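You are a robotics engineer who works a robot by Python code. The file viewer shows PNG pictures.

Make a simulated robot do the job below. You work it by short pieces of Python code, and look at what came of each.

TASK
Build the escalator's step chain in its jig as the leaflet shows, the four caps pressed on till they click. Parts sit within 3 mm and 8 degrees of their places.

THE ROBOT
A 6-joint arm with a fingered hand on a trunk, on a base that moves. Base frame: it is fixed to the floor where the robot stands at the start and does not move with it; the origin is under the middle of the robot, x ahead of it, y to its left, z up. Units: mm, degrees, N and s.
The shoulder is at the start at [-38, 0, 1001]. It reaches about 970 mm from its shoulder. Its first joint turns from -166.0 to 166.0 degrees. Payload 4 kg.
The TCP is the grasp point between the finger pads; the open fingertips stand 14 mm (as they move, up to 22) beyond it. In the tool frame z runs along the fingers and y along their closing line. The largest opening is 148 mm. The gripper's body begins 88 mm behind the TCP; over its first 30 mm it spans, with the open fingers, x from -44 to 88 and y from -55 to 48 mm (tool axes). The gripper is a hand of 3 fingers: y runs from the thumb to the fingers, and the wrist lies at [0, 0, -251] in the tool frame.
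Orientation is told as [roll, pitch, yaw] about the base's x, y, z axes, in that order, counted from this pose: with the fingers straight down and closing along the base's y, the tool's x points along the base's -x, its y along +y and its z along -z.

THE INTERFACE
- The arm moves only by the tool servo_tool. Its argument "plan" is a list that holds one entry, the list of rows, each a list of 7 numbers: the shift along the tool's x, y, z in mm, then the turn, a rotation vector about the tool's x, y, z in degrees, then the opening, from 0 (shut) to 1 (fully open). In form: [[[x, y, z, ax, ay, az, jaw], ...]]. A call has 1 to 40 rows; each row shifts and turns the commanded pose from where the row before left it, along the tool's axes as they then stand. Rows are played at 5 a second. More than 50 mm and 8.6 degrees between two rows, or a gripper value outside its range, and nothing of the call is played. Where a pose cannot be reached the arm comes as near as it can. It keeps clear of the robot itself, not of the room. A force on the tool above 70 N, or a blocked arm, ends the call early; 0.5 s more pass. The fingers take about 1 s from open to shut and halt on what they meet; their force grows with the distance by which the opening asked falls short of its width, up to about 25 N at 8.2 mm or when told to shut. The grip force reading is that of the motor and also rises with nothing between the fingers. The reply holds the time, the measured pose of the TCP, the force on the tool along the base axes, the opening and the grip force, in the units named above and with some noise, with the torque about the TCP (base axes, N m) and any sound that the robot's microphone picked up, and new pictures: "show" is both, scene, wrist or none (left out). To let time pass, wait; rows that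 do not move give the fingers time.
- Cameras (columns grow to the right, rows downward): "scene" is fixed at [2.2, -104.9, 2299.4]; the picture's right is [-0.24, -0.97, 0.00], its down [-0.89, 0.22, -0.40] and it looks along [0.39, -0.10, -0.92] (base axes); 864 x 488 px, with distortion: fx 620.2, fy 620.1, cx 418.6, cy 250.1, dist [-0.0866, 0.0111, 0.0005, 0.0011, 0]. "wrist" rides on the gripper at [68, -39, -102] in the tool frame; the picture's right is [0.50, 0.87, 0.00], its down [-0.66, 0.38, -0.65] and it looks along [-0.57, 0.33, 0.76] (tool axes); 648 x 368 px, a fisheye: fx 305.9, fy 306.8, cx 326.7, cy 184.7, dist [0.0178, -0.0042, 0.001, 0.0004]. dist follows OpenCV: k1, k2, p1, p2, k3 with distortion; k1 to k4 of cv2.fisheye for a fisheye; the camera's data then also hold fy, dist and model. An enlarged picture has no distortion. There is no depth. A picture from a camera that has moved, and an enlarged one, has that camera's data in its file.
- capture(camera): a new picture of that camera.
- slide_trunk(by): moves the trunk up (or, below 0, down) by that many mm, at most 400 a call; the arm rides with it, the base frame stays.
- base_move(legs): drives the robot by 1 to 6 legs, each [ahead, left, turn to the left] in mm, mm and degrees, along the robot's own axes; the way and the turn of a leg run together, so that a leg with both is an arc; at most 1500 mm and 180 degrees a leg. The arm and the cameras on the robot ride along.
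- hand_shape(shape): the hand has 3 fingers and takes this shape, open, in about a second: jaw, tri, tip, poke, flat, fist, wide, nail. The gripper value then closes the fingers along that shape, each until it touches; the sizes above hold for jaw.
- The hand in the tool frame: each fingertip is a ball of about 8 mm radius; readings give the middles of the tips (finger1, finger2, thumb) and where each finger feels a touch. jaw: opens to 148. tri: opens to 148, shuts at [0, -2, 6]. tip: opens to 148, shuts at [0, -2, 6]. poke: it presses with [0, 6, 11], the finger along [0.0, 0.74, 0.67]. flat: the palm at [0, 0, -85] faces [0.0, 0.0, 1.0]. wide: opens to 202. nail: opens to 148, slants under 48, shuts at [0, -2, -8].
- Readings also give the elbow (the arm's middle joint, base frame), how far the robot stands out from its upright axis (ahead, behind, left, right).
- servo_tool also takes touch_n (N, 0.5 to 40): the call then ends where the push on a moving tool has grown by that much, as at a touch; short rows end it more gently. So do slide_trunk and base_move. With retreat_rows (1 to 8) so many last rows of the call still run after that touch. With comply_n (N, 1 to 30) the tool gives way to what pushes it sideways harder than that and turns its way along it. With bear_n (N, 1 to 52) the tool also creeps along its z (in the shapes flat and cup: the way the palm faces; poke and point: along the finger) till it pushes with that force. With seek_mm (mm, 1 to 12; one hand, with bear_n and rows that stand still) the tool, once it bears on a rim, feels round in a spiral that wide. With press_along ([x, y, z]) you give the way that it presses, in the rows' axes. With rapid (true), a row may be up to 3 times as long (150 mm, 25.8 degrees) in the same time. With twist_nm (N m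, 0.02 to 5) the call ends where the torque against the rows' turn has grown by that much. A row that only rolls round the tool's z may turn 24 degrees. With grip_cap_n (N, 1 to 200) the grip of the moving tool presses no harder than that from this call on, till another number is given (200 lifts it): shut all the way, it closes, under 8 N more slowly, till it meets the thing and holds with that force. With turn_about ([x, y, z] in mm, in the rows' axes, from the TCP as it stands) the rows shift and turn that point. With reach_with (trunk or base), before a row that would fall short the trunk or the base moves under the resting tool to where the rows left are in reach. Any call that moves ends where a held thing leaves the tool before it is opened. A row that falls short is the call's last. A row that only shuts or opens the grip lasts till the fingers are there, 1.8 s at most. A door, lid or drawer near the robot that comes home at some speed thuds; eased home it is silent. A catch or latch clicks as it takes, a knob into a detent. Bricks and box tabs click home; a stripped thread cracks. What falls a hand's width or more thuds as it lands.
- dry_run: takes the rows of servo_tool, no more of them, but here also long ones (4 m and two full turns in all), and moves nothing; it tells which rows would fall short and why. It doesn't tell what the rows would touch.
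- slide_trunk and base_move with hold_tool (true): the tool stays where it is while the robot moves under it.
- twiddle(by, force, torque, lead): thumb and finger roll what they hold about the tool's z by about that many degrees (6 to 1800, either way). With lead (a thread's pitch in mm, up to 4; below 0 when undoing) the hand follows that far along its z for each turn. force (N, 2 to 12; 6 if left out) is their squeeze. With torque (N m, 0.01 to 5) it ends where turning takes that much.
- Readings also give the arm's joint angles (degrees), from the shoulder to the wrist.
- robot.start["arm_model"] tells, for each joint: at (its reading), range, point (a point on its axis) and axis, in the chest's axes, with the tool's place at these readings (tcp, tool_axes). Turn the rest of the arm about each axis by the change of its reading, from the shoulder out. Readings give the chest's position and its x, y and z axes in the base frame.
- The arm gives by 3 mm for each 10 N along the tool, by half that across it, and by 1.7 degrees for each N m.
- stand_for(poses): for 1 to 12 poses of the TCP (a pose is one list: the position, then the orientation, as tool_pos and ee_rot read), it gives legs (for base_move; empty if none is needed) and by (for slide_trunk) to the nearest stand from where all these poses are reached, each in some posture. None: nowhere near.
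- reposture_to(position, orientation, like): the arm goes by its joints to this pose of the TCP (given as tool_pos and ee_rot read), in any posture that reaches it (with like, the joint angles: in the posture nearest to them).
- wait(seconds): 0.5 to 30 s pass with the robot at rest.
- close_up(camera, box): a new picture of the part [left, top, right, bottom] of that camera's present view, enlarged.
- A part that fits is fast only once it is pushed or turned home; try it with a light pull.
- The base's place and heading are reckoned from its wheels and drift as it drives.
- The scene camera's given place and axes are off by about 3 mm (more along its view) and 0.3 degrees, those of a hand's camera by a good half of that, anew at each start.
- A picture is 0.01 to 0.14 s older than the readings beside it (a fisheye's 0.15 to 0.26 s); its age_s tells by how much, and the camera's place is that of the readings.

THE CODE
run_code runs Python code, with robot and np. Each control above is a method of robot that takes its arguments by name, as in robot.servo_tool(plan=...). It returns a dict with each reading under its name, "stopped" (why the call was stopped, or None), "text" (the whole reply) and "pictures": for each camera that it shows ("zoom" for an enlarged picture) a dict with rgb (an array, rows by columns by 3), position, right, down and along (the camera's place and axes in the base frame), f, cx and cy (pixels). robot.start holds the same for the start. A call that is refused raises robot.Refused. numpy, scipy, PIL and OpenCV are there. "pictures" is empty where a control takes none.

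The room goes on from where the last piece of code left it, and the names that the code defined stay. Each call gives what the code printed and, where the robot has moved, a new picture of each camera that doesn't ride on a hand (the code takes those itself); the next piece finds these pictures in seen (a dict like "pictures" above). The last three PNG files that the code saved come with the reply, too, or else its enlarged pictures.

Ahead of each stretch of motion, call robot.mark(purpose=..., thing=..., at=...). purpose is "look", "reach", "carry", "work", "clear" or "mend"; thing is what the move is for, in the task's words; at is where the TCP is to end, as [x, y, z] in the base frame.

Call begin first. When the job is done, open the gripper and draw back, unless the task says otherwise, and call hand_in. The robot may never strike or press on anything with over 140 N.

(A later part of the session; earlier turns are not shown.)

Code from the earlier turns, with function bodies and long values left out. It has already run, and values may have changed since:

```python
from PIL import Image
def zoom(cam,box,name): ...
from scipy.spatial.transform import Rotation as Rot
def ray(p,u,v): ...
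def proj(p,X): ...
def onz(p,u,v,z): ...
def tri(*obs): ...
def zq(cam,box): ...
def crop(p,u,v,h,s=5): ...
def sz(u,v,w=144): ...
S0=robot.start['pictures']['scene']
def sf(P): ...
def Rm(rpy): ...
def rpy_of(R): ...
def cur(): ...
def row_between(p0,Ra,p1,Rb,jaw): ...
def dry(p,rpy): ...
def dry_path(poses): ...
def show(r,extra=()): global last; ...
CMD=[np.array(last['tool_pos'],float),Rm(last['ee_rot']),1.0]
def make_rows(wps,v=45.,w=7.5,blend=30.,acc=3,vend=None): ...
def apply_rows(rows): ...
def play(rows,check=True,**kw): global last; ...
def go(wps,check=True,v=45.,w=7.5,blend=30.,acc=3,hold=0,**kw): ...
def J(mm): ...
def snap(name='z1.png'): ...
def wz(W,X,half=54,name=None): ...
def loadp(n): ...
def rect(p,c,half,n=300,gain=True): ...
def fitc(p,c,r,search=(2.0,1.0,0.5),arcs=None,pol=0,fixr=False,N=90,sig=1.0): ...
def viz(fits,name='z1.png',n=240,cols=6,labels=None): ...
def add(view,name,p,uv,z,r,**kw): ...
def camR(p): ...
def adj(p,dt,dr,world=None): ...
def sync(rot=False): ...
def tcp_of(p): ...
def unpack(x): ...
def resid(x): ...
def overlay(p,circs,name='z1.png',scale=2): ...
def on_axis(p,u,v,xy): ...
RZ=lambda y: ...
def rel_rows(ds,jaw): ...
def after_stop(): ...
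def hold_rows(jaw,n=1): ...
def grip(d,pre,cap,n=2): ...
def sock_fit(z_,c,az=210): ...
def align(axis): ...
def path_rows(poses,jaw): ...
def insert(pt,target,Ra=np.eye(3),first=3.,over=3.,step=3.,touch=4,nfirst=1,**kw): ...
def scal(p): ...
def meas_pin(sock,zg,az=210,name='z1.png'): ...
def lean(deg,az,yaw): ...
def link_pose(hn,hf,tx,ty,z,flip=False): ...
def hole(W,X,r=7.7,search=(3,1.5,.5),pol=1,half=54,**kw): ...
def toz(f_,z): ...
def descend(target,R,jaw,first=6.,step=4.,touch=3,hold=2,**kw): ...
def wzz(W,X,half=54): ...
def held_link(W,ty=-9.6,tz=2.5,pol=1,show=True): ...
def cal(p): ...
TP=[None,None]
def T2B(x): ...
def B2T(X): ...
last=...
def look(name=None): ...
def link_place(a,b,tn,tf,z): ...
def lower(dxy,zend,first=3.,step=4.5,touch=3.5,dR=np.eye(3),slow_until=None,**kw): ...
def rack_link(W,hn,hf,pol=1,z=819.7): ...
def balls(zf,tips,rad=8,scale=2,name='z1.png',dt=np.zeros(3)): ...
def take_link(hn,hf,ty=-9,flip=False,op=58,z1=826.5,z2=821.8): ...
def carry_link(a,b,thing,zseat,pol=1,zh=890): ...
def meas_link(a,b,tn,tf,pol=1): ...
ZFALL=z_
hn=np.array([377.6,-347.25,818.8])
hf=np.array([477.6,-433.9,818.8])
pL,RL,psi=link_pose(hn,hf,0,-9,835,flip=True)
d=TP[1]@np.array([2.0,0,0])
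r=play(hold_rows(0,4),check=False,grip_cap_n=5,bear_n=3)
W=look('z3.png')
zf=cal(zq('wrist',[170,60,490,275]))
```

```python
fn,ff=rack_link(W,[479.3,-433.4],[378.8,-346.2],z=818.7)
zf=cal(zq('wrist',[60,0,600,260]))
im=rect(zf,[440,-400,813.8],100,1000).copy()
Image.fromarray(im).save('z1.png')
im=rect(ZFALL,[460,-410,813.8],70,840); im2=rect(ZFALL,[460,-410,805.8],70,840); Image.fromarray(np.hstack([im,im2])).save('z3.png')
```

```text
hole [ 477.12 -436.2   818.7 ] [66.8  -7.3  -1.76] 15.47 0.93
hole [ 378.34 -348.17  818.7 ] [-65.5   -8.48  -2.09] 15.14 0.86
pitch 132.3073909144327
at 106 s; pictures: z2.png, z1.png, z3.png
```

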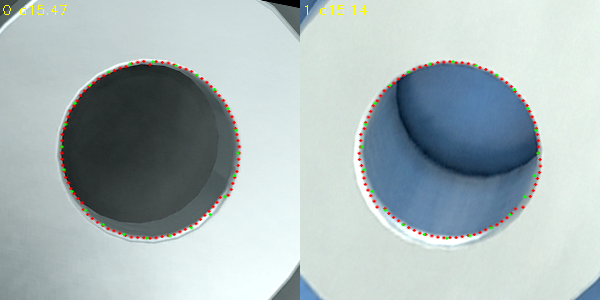

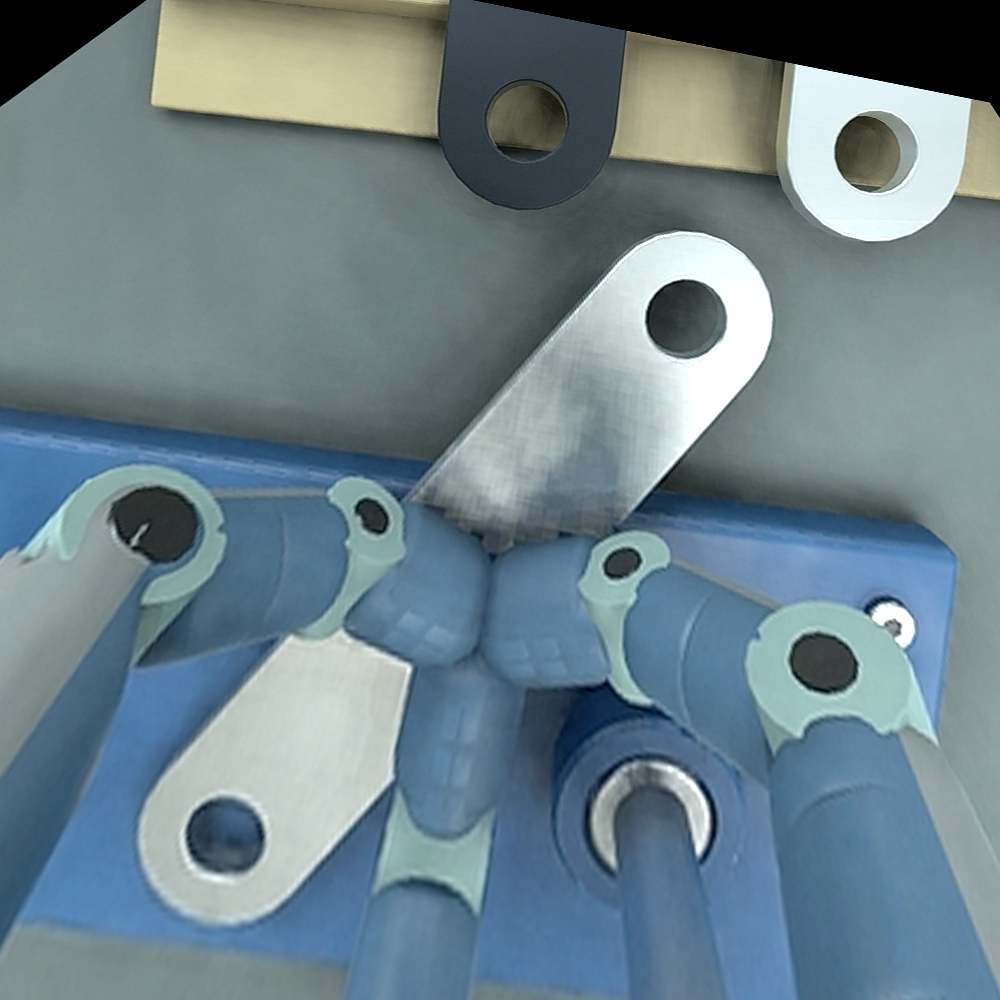

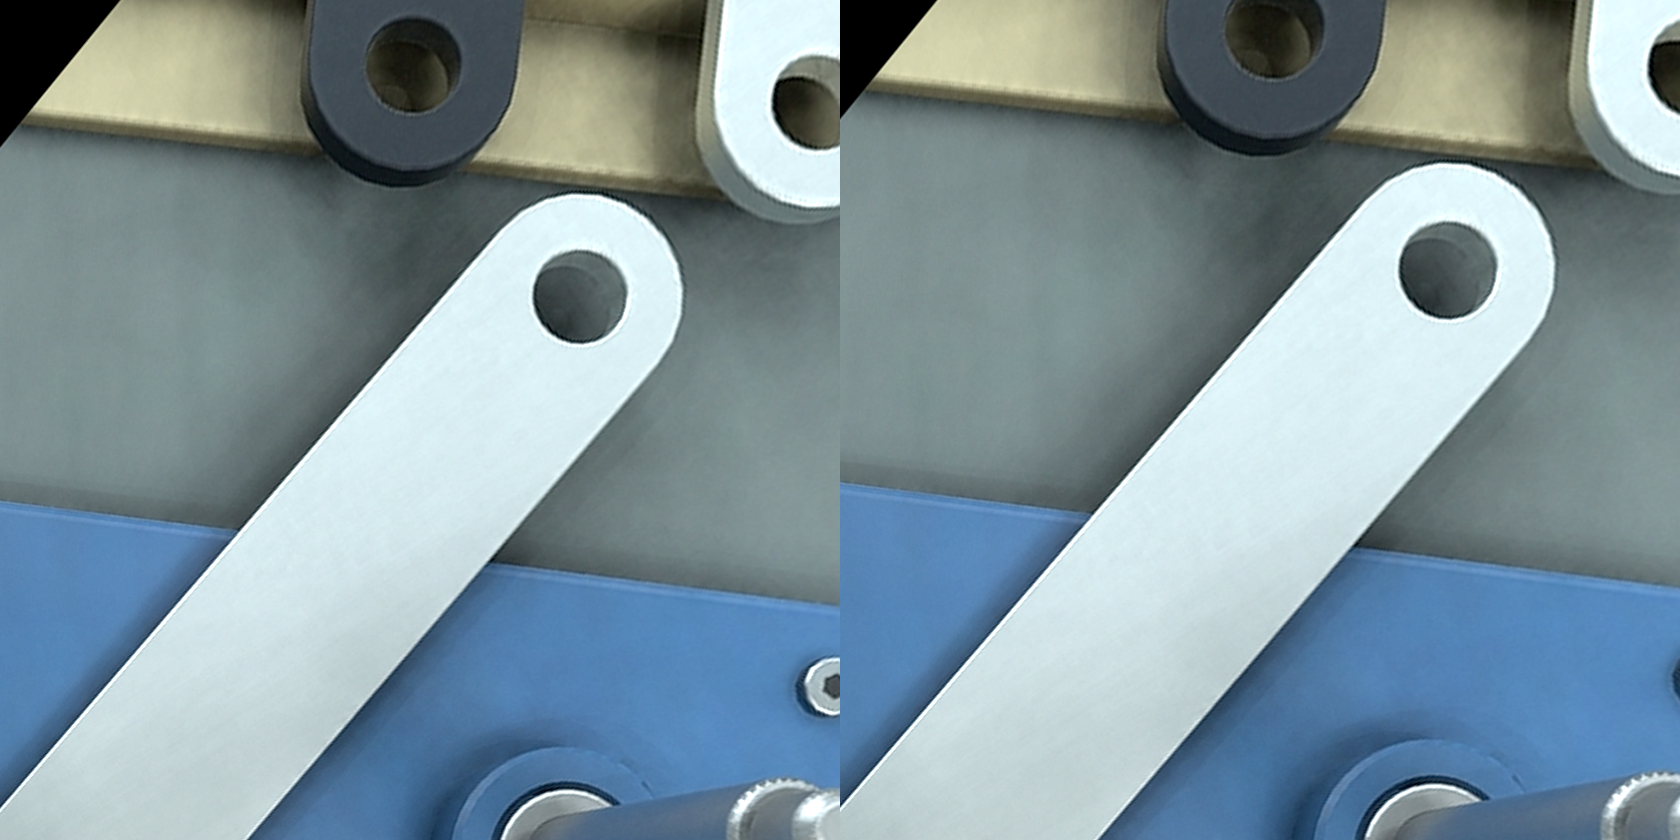

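```python
n_=7; poses=[(CMD[0]+np.array([0.992,-0.129,0])*14*(i+1)/n_,Rot.from_rotvec([0,0,-6*(i+1)/n_],degrees=True).as_matrix()@CMD[1]) for i in range(n_)]
r=play(path_rows(poses,0)+hold_rows(0,2),check=False,bear_n=4); print(r['fingertips'],r.get('touch'),r.get('mean force'))
W=look('z3.png')
zf=cal(zq('wrist',[60,0,600,260])); Image.fromarray(rect(zf,[440,-400,818.7],100,1000)).save('z1.png')
```

```text
t 108.0 stop=None pos [436.7, -399.5, 817.8] rot [0.0, 0.0, 132.6] err [0.77 0.01 1.  ] [ 0.    0.   -0.49] F [-0.9, -0.6, 4.0] gap 0.0 grip 5.6 
[[5.9, 3.6, -7.0], [-7.4, 3.1, -6.0], [0.1, -7.3, -7.1]] None [-1.65, -0.49, 3.75]
tool [ 436.23 -399.54  817.16] [  0.03   0.14 132.68] cmd off [ 0.3  -0.03  0.36] [-0.12 -0.08 -0.41]
at 108 s; pictures: scene, z3.png, z1.png
```

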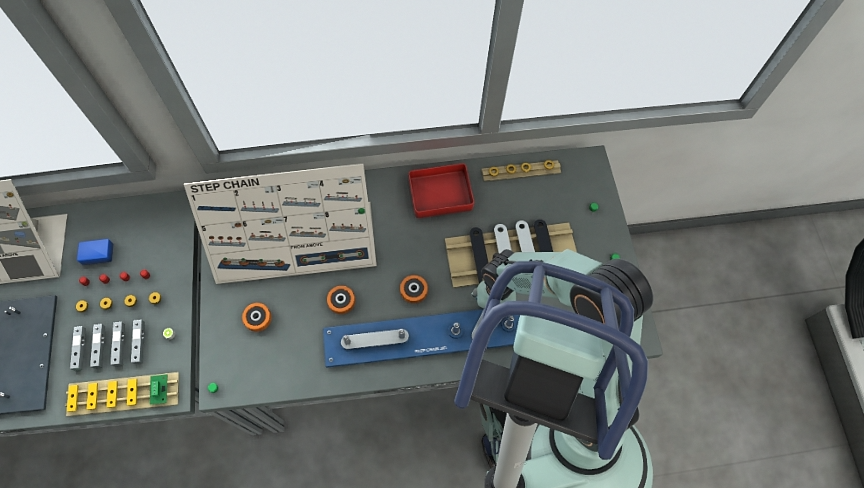

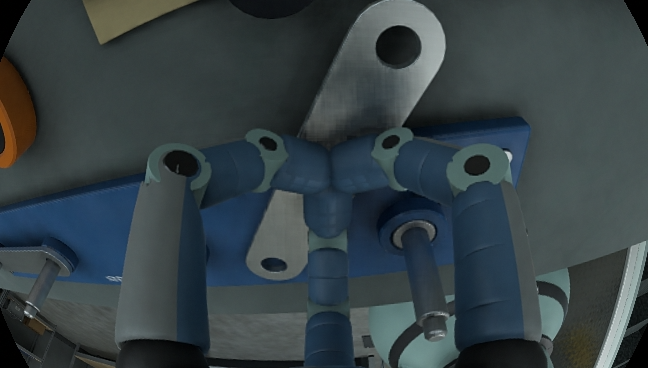

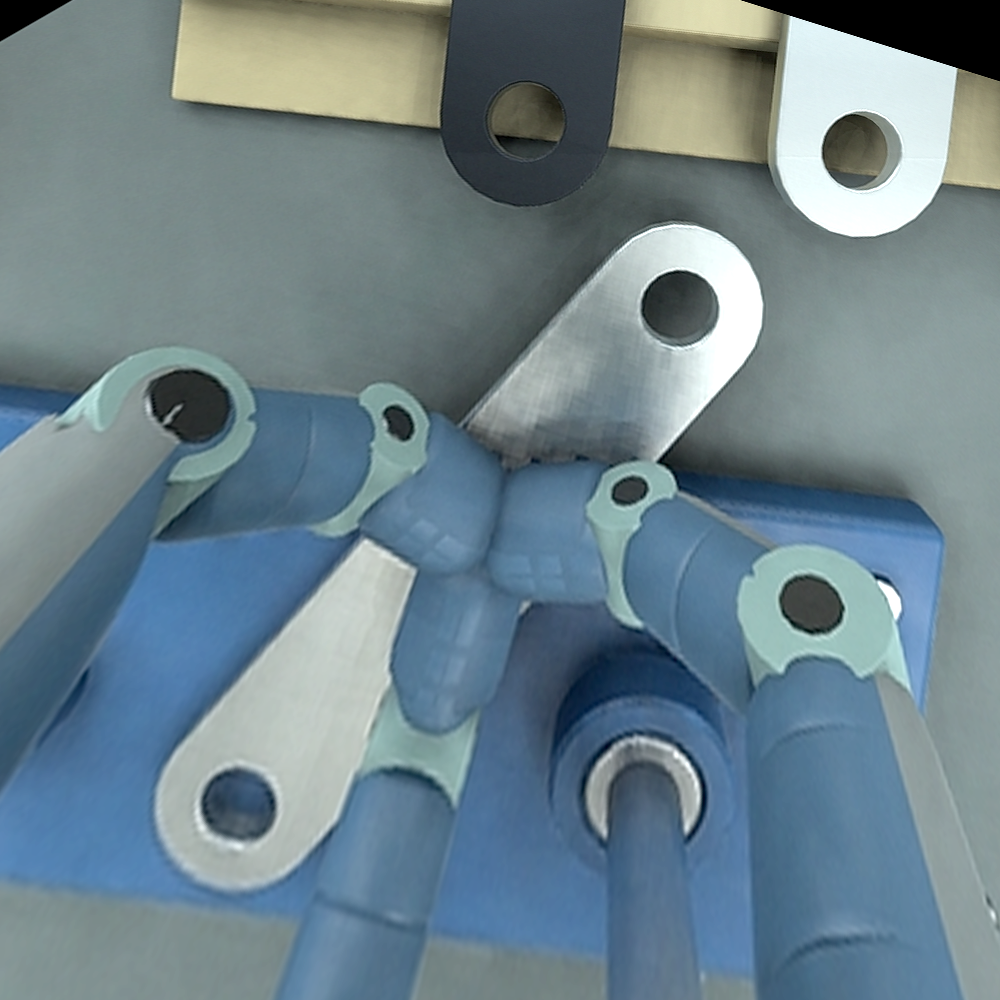

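```python
hn=np.array([379.4,-347.8,818.5]); hf=np.array([478.4,-436.0,818.5])
pL,RL,psi=link_pose(hn,hf,0,-8.8,828,flip=True); print(pL,psi)
r=go([([*CMD[0][:2],828],CMD[1],0),(pL+[0,0,1],RL,J(55)),(pL,RL,J(55))],v=12,acc=1,blend=4,hold=3)
print(r['fingertips'])
W=look('z3.png'); fn,ff=rack_link(W,hf,hn,z=818.5)
```

```text
[ 423.05 -398.47  828.  ] -221.69813432556498
t 109.3 stop=None pos [423.8, -397.5, 826.4] rot [0.0, 0.2, 138.0] err [ 0.75  0.97 -1.6 ] [-0.13 -0.15 -0.3 ] F [-0.5, -0.5, 1.2] gap 52.6 grip 0.2 
[[31.1, 17.5, -4.4], [-30.7, 18.3, -3.5], [-1.2, -33.4, -4.1]]
tool [ 423.23 -397.6   826.18] [ -0.05   0.24 137.95] cmd off [ 0.18  0.87 -1.82] [-0.12 -0.21 -0.35]
hole [ 478.8  -436.41  818.5 ] [67.23 -8.39  7.96] 15.59 0.96
hole [ 379.3  -347.78  818.5 ] [-66.01  -7.56   7.41] 15.27 0.88
pitch 133.24969750818198
at 109 s; pictures: scene, z3.png, z2.png
```

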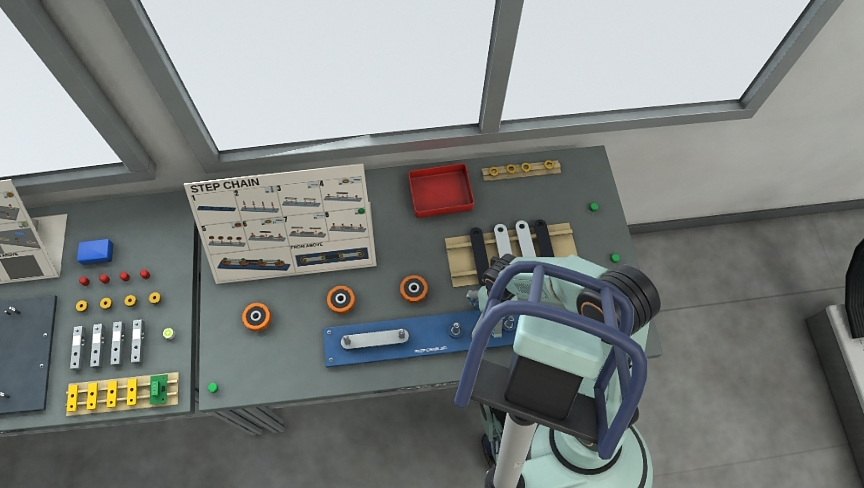

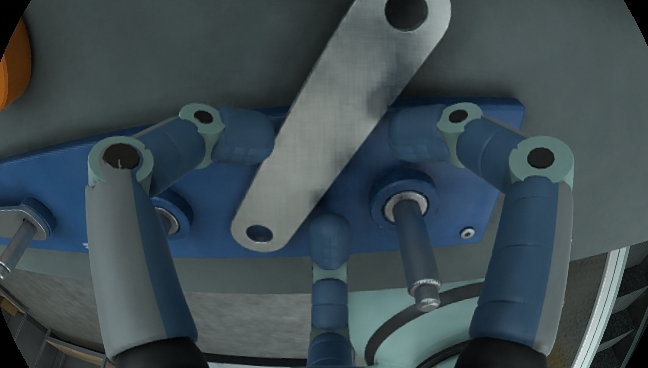

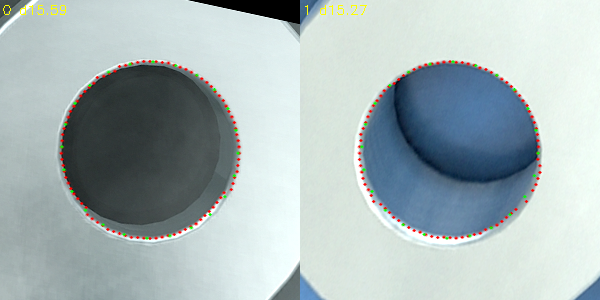

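```python
rows=rel_rows([[0,0,-4],[0,0,-3.5],[0,0,-2.5]],J(55))+rel_rows([[0,0,-2.3]],J(51))+rel_rows([[0,0,-2.3]],J(46))+hold_rows(J(46),3)
r=play(rows,touch_n=12,grip_cap_n=2.5); print(r['fingertips'],r.get('touch'),r.get('mean force'))
if r['stopped']: after_stop()
W=look('z3.png'); zf=cal(zq('wrist',[170,60,490,275])); balls(zf,last['fingertips'],name='z1.png',rad=7)
```

```text
t 111.3 stop=None pos [423.0, -399.3, 814.8] rot [0.1, 0.2, 138.0] err [-0.23 -1.7   3.22] [-0.21 -0.08 -0.3 ] F [-1.2, 0.3, 4.4] gap 51.6 grip 3.0 
[[27.7, 15.6, -5.6], [-27.9, 16.2, -5.6], [0.0, -31.0, -7.1]] [[24.6, 13.6, 3.3], [-25.4, 12.9, 1.4], None] [-0.75, -0.88, 6.36]
tool [ 422.5  -399.08  814.07] [  0.     0.19 138.  ] cmd off [-0.73 -1.49  2.49] [-0.13 -0.14 -0.3 ]
at 111 s; pictures: scene, z3.png, z1.png
```

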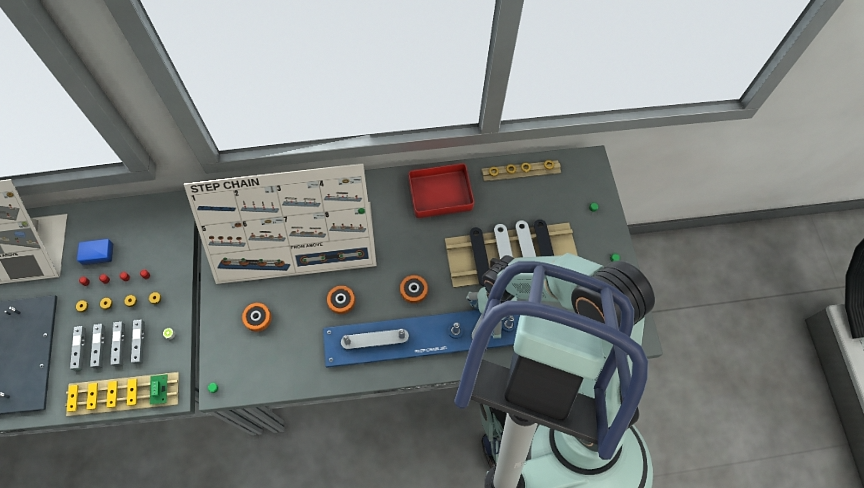

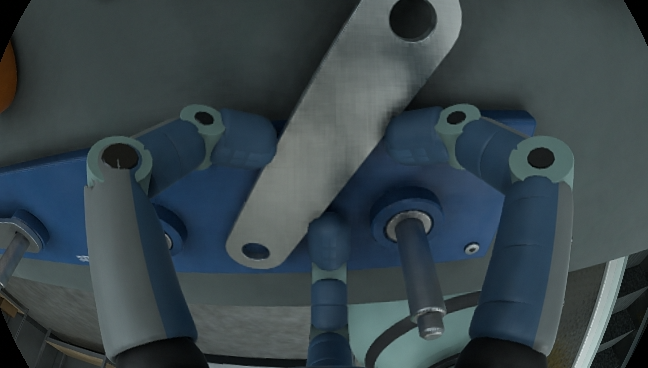

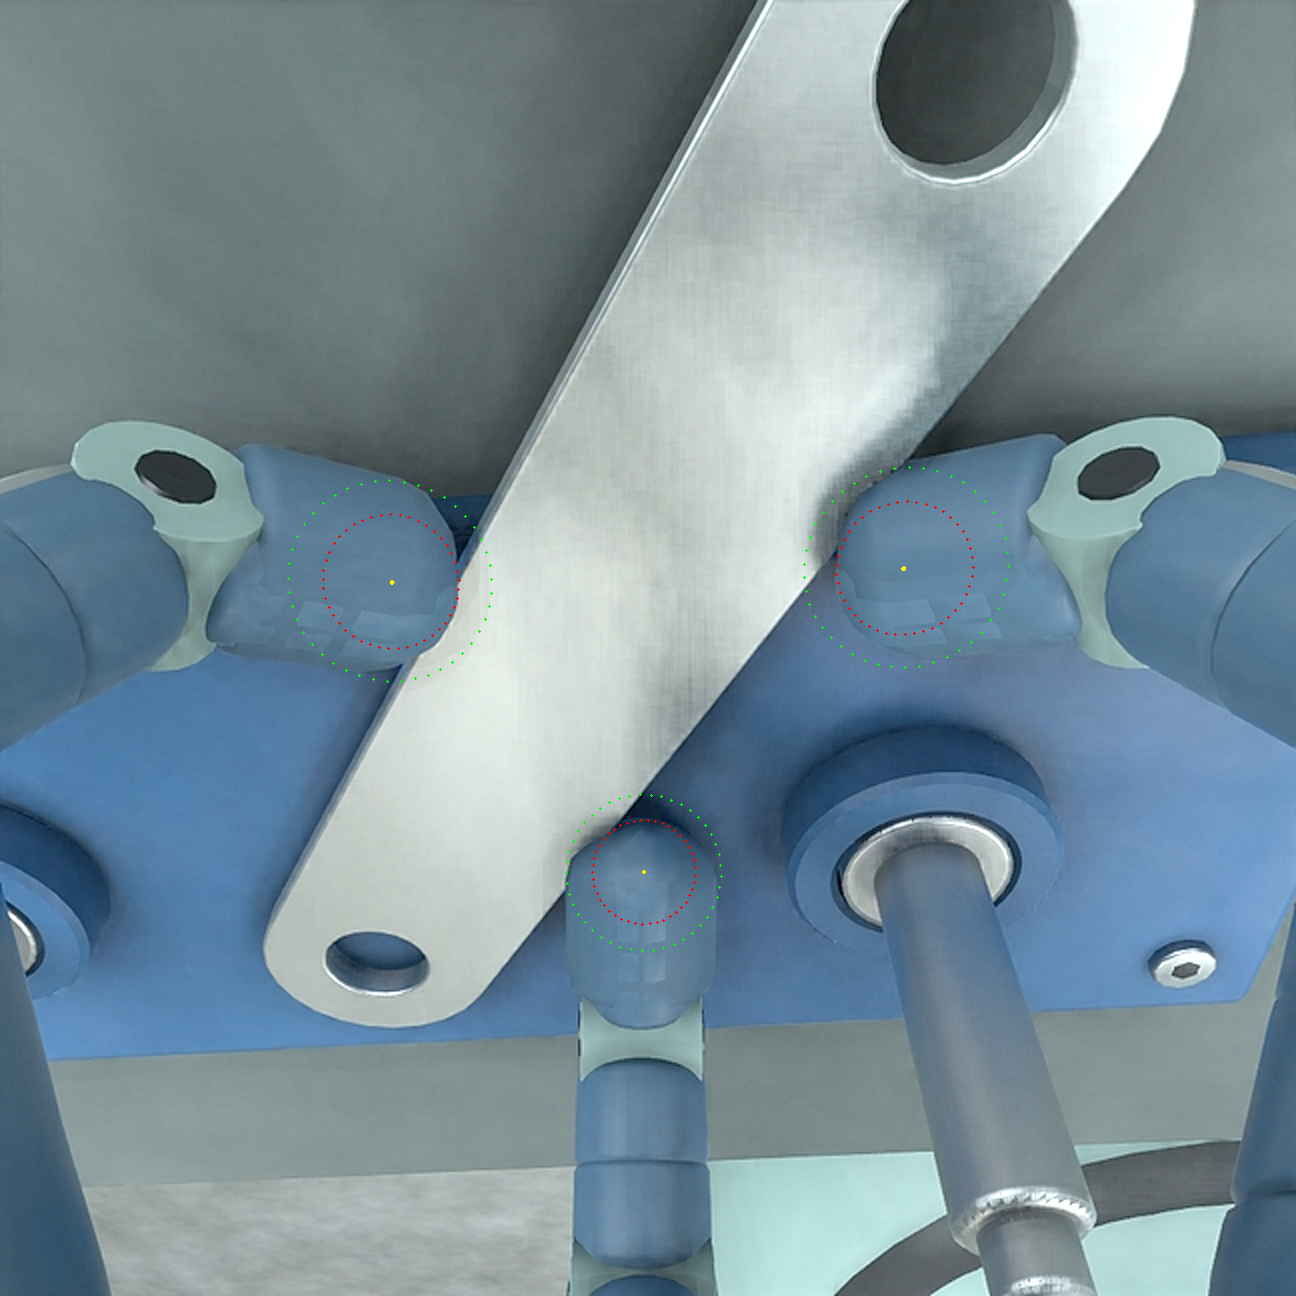

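```python
r=play(hold_rows(J(38),3),grip_cap_n=5); print(r['fingertips'],r.get('touch'),r.get('mean force'))
W=look('z3.png'); zf=cal(zq('wrist',[170,60,490,275])); balls(zf,last['fingertips'],name='z1.png',rad=7)
fn,ff=rack_link(W,hf,hn,z=818.5)
```

```text
t 112.4 stop=None pos [423.8, -398.5, 812.7] rot [-0.1, 0.2, 137.9] err [ 1.3   0.58 -1.37] [-0.06 -0.22 -0.4 ] F [-0.8, 0.7, 2.5] gap 41.6 grip 4.6 
[[23.6, 16.6, -9.3], [-22.9, 16.3, -8.6], [-0.5, -29.3, -9.2]] [[21.3, 9.5, -1.3], [-22.4, 10.4, -0.8], [0.2, -23.8, -3.0]] [-0.76, -0.48, 3.24]
tool [ 423.31 -399.79  813.19] [ -0.09   0.13 138.01] cmd off [ 0.81 -0.71 -0.89] [-0.02 -0.15 -0.3 ]
hole [ 478.01 -438.08  818.5 ] [66.28 -8.15 -5.15] 15.61 0.94
hole [ 377.99 -349.29  818.5 ] [-67.46  -7.22  -5.45] 15.27 0.88
pitch 133.73748036615777
at 112 s; pictures: scene, z3.png, z1.png, z2.png
```

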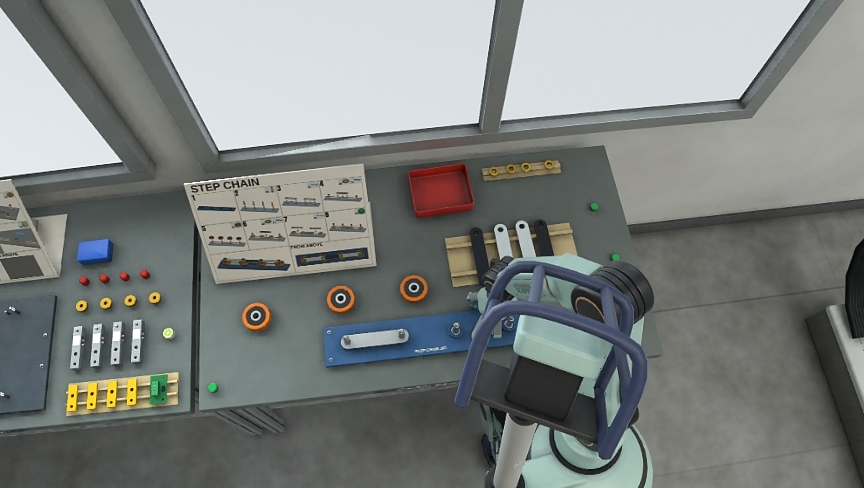

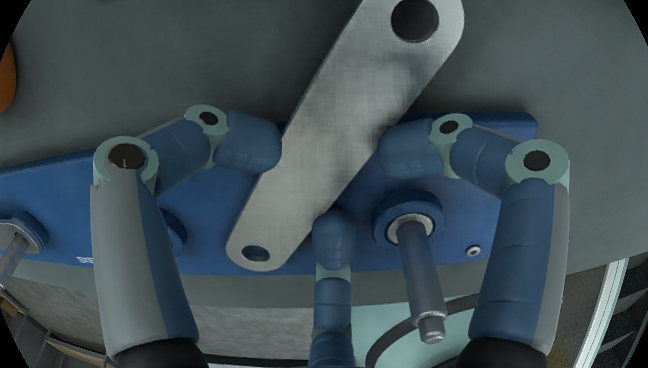

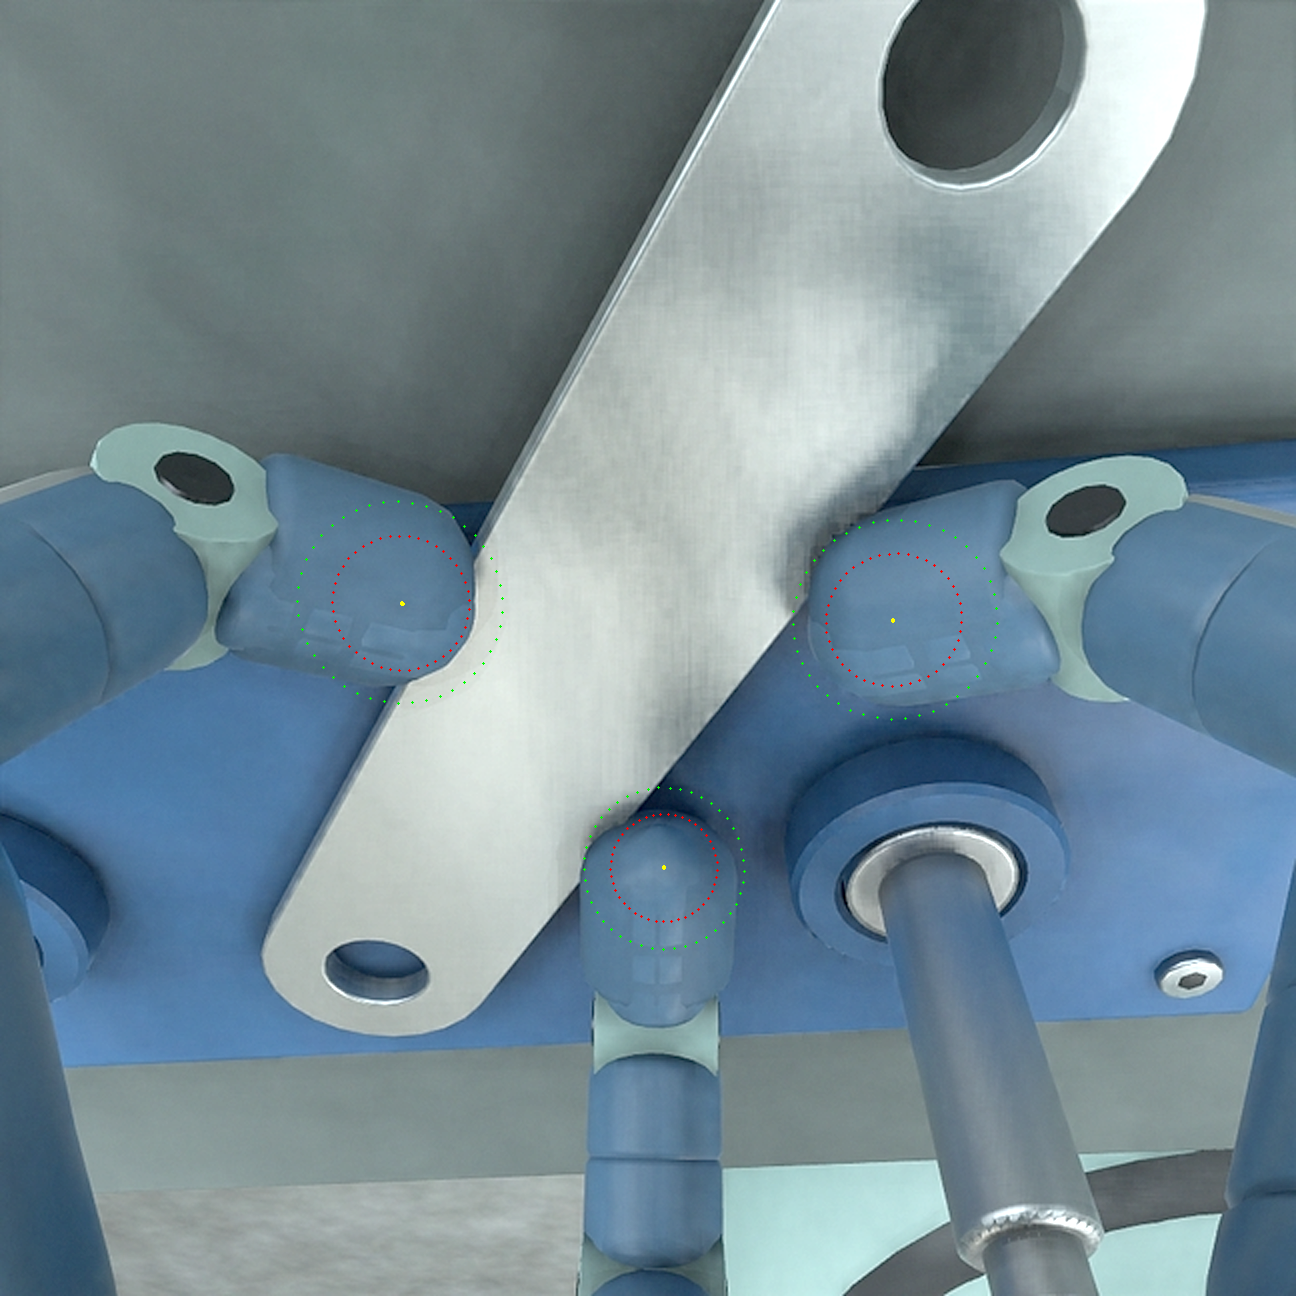

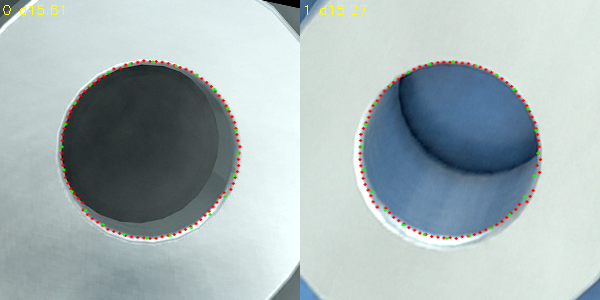

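```python
r=play(hold_rows(0,2)+rel_rows([[0,0,2],[0,0,3],[0,0,4]],0)+hold_rows(0,3),grip_cap_n=7); print(r['fingertips'],r.get('touch'),r.get('mean force'))
W=look('z3.png'); zf=cal(zq('wrist',[170,60,490,275])); balls(zf,last['fingertips'],name='z1.png',rad=7)
```

```text
t 114.2 stop=None pos [422.8, -398.0, 820.3] rot [0.0, 0.1, 137.9] err [-0.51  1.79 -1.89] [-0.07 -0.07 -0.4 ] F [-0.3, -0.1, -1.2] gap 40.9 grip 7.2 
[[22.5, 14.7, -9.3], [-23.0, 14.9, -9.2], [-0.4, -29.9, -8.4]] [[21.3, 9.2, -0.9], [-22.2, 8.8, -1.4], [0.9, -25.1, -0.4]] [-0.35, -0.32, -2.0]
tool [ 422.67 -399.65  820.11] [  0.03   0.17 137.9 ] cmd off [-0.64  0.14 -2.08] [-0.13 -0.11 -0.4 ]
at 114 s; pictures: scene, z3.png, z1.png
```

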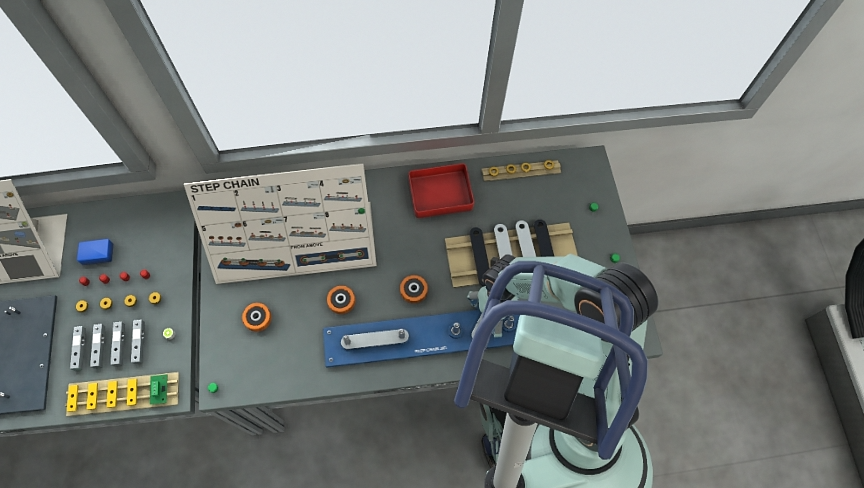

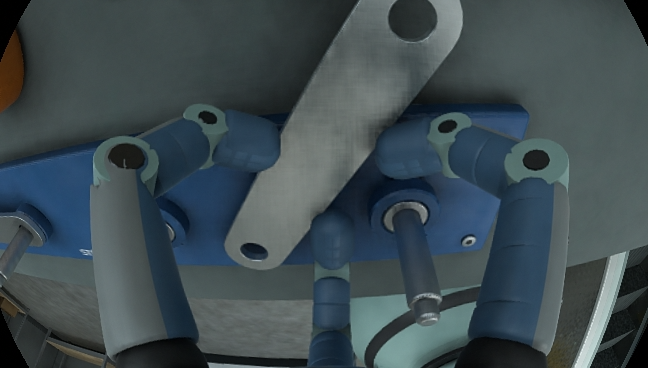

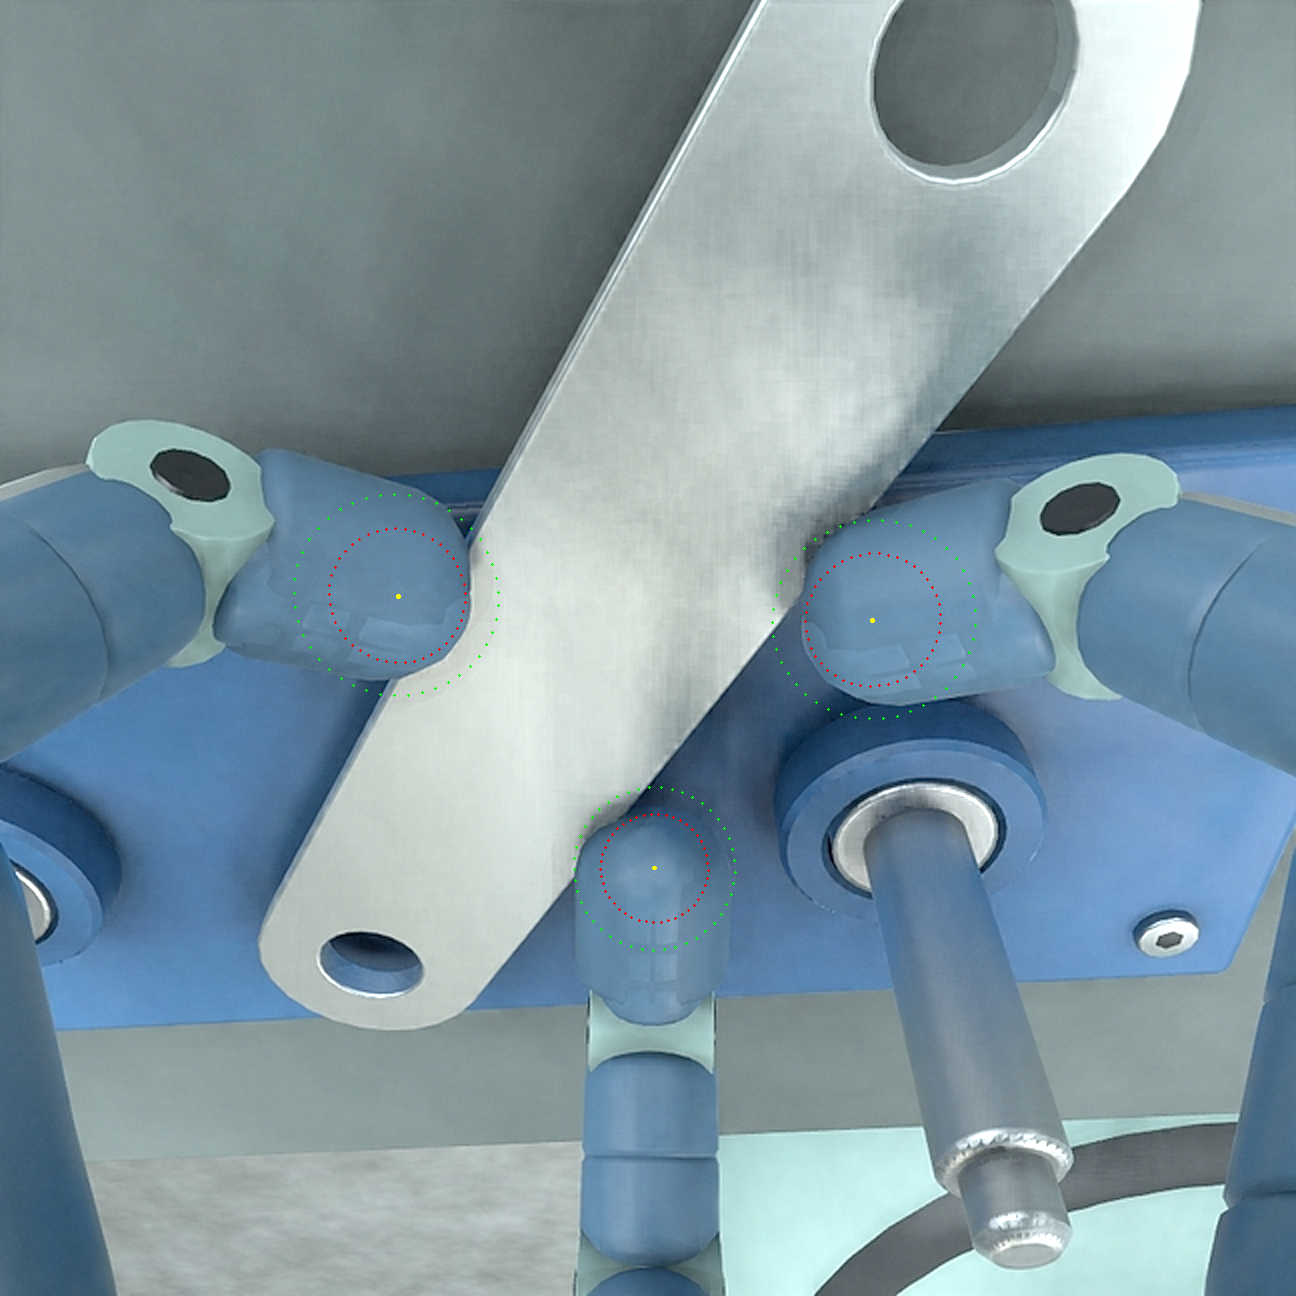

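```python
fn0,ff0=held_link(W,-7.7,-5.7,show=False)
r=robot.wait(seconds=2); show(r,['fingertips','touch'])
W=look(); fn,ff=held_link(W,-7.7,-5.7,show=False)
```

```text
hole [ 477.96 -437.21  826.01] [66.23 -9.2  -5.7 ] d 15.59 inl 0.99
hole [ 379.61 -349.15  825.61] [-65.78  -8.6   -5.7 ] d 15.28 inl 0.88
pitch 132.01
t 116.2 stopped None pos [422.9, -398.0, 820.2] rot [0.0, 0.1, 137.9] F [-0.8, -0.2, -2.6] gap 40.8 grip 6.8
fingertips [[22.5, 14.7, -9.3], [-23.1, 14.3, -7.3], [-0.4, -29.9, -8.4]]
touch [[21.4, 9.2, -1.9], [-21.8, 9.2, -1.8], [0.7, -25.9, -1.3]]
tool [ 422.67 -399.65  820.02] [  0.03   0.17 137.9 ] cmd off [ 0.    0.   -0.09] [-0.13 -0.11 -0.4 ]
hole [ 478.03 -437.16  825.92] [66.25 -9.28 -5.7 ] d 15.63 inl 0.98
hole [ 380.16 -349.4   825.52] [-65.21  -8.79  -5.7 ] d 15.03 inl 0.91
pitch 131.46
at 116 s; pictures: scene, 419_zoom.png, 422_zoom.png, 423_zoom.png
```

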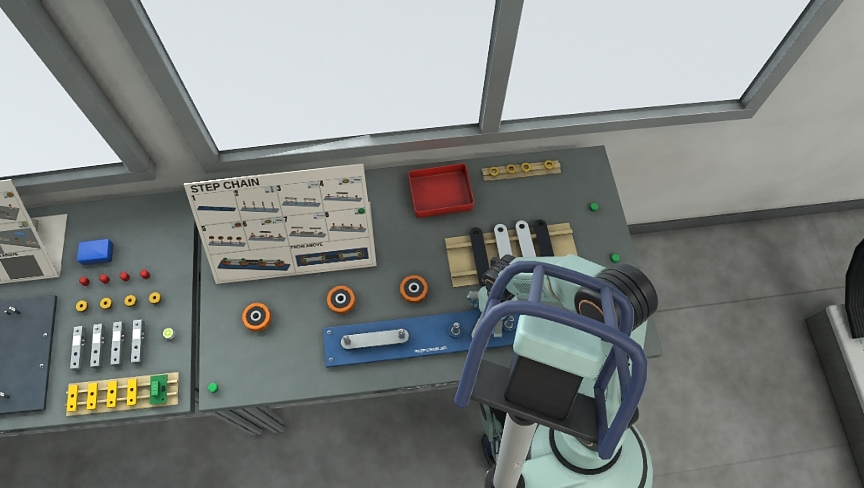

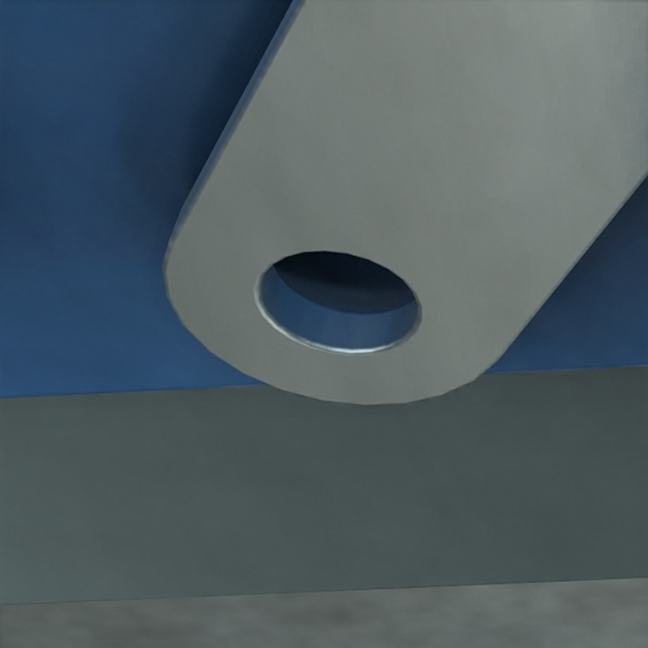

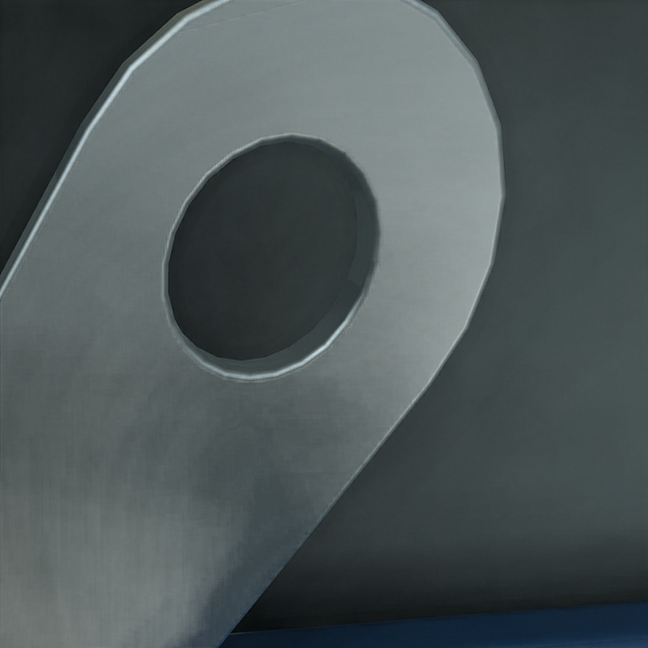

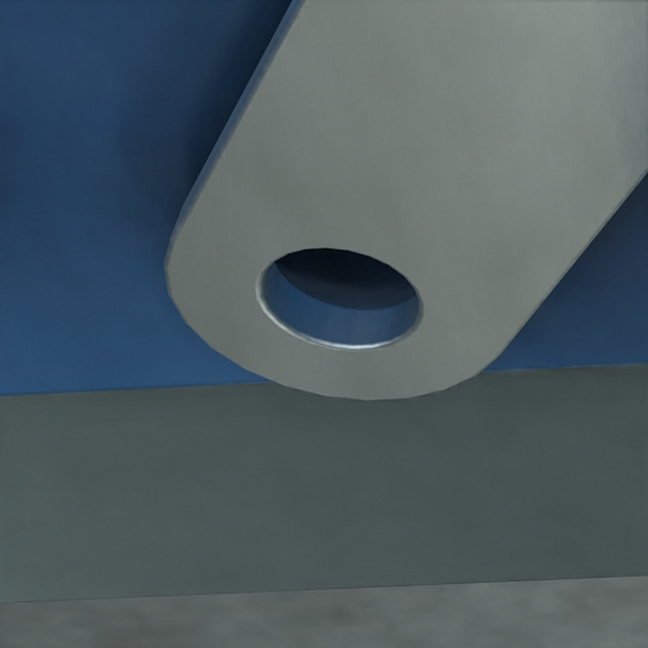

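```python
tn=np.array([66.25,-9.1,-5.3]); tf=np.array([-66.9,-8.5,-5.3])
pH,RH,psi=link_place(3,4,tn,tf,884); print(pH,psi)
CMD[1]=RZ(138.1)
robot.mark(purpose='carry',thing='light link',at=[*pH[:2],823])
r=go([([*CMD[0][:2],892],CMD[1],0),([*pH[:2],891],RZ(psi-8),0),(pH,RH,0)],hold=2,v=30,w=8,blend=6)
print(r['fingertips'],r.get('touch'),r.get('mean force'))
W,zn,zf,fn,ff=meas_link(3,4,tn,tf)
```

```text
[ 403.57 -364.24  884.  ] -97.596790602277
t 120.7 stop=None pos [404.4, -362.8, 885.3] rot [0.0, -0.1, -97.8] err [0.83 1.44 1.3 ] [-0.1   0.01 -0.2 ] F [0.1, -0.3, -2.2] gap 40.6 grip 6.8 
[[22.5, 14.7, -9.3], [-23.1, 14.3, -7.3], [-0.4, -29.9, -8.4]] [[20.5, 8.7, -0.9], [-21.8, 9.3, -0.9], [1.7, -25.4, -1.0]] [-0.04, -0.36, -2.48]
tool [ 404.34 -362.67  884.11] [ -0.1   -0.07 -97.79] cmd off [0.78 1.57 0.11] [-0.06  0.11 -0.2 ]
[ 404.18 -295.85  889.35] [66.17 -9.23 -5.3 ] 15.62 1.0
[ 386.96 -426.62  889.51] [-65.73  -8.56  -5.3 ] 15.42 0.84
pitch 131.89878303478596
at 121 s; pictures: scene, z3.png, z2.png
```

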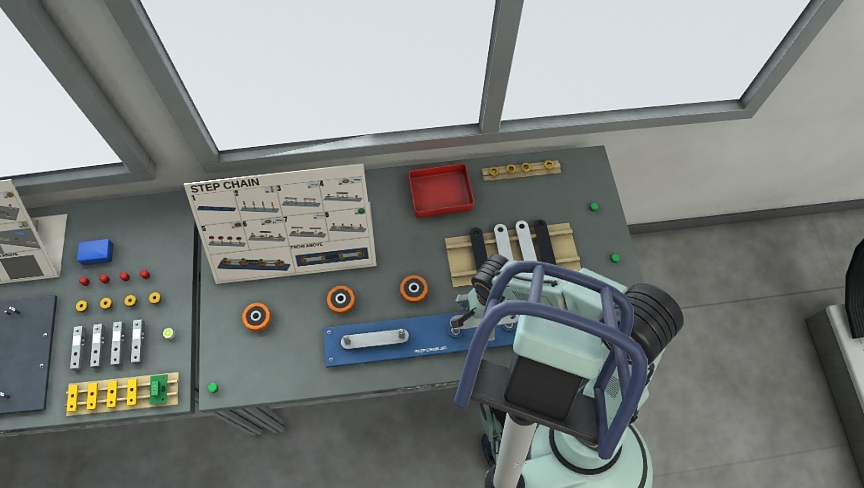

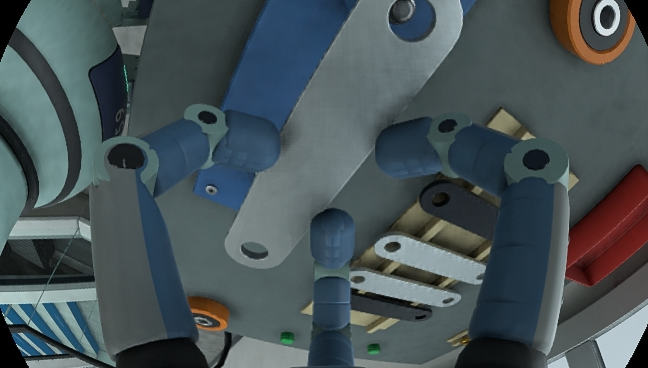

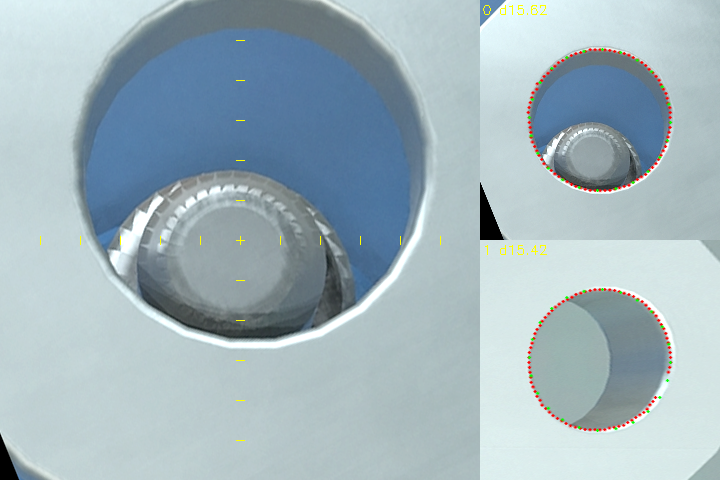

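```python
r=lower([-0.6,0.3],820.5,slow_until=866)
W=look('z3.png')
```

```text
t 124.8 stop=stopped in row 18: the force on the tool changed by as much as was asked; the commanded pose now lies on the row's line, as far along as the tool got pos [403.6, -362.6, 824.6] rot [0.0, -0.1, -97.8] err [-0.14 -0.23  4.1 ] [-0.1   0.01 -0.2 ] F [-0.1, 0.0, -2.4] gap 44.9 grip 7.0 
[[22.5, 14.7, -9.3], [-23.1, 14.3, -7.3], [-0.4, -29.9, -8.4]] [[22.3, 8.7, -0.4], [-21.7, 9.3, -1.3], [2.0, -24.9, -0.8]]
tool [ 403.98 -362.7   823.9 ] [ -0.08  -0.13 -97.85] cmd off [ 0.24 -0.33 -0.7 ] [-0.12  0.1  -0.25]
at 125 s; pictures: scene, z3.png
```

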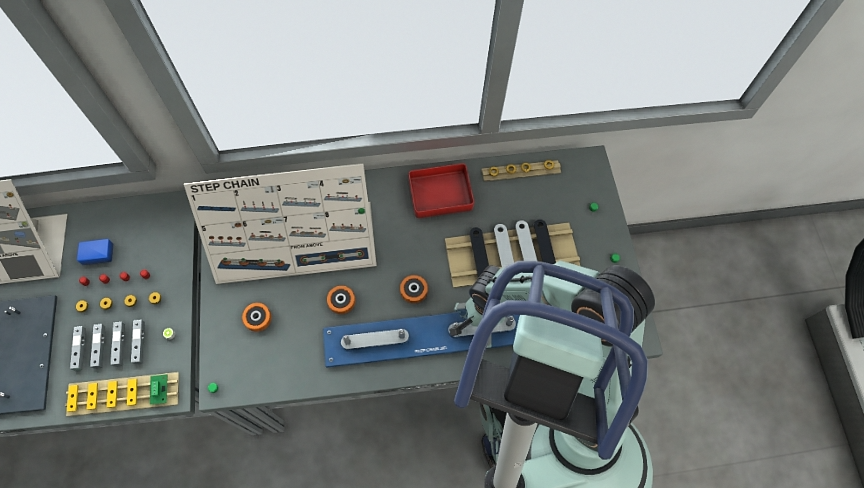

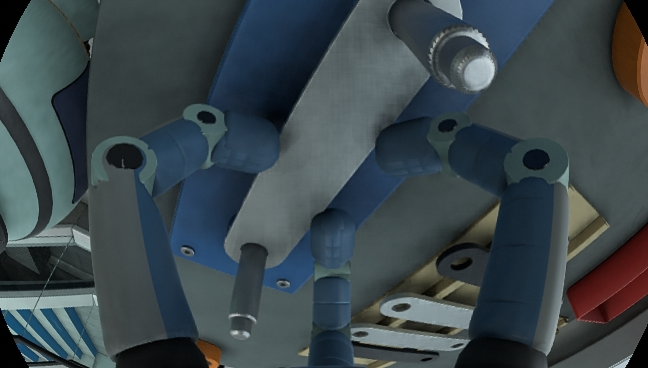

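```python
robot.mark(purpose='clear',thing='light link',at=[404,-363,895])
r=play(hold_rows(J(58),1)); print(r['fingertips'])
W=look(); zz=wzz(W,T2B([0,-9,0]),200); Image.fromarray(zz['rgb']).save('z1.png')
zs=scal(zoom('scene',[520,80,780,250],'z2.png'))
SC=scal(S0)
for uv in [(635,233),(860,210)]: print('floor',onz(SC,*uv,0))
print('table far',onz(SC,604,146,801.8),onz(SC,380,168,801.8))
zw_=cal(zoom('wrist',[430,250,648,368],'z3.png'))
```

```text
t 126.2 stop=None pos [403.6, -362.6, 824.6] rot [0.0, -0.1, -97.8] err [-0.38  0.1   0.7 ] [-0.1   0.01 -0.2 ] F [0.6, 0.6, 0.1] gap 57.4 grip 0.0 
[[30.6, 18.6, -2.8], [-31.0, 18.8, -2.9], [-1.0, -35.8, -1.7]]
tool [ 403.97 -362.68  823.89] [ -0.09  -0.12 -97.85] cmd off [-0.01  0.01 -0.01] [-0.11  0.1  -0.26]
floor [  841.51 -1235.43     0.  ]
floor [  701.18 -2258.86     0.  ]
table far [ 829.92 -860.72  801.8 ] [ 913.8  -219.62  801.8 ]
at 126 s; pictures: scene, z1.png, z2.png, z3.png
```

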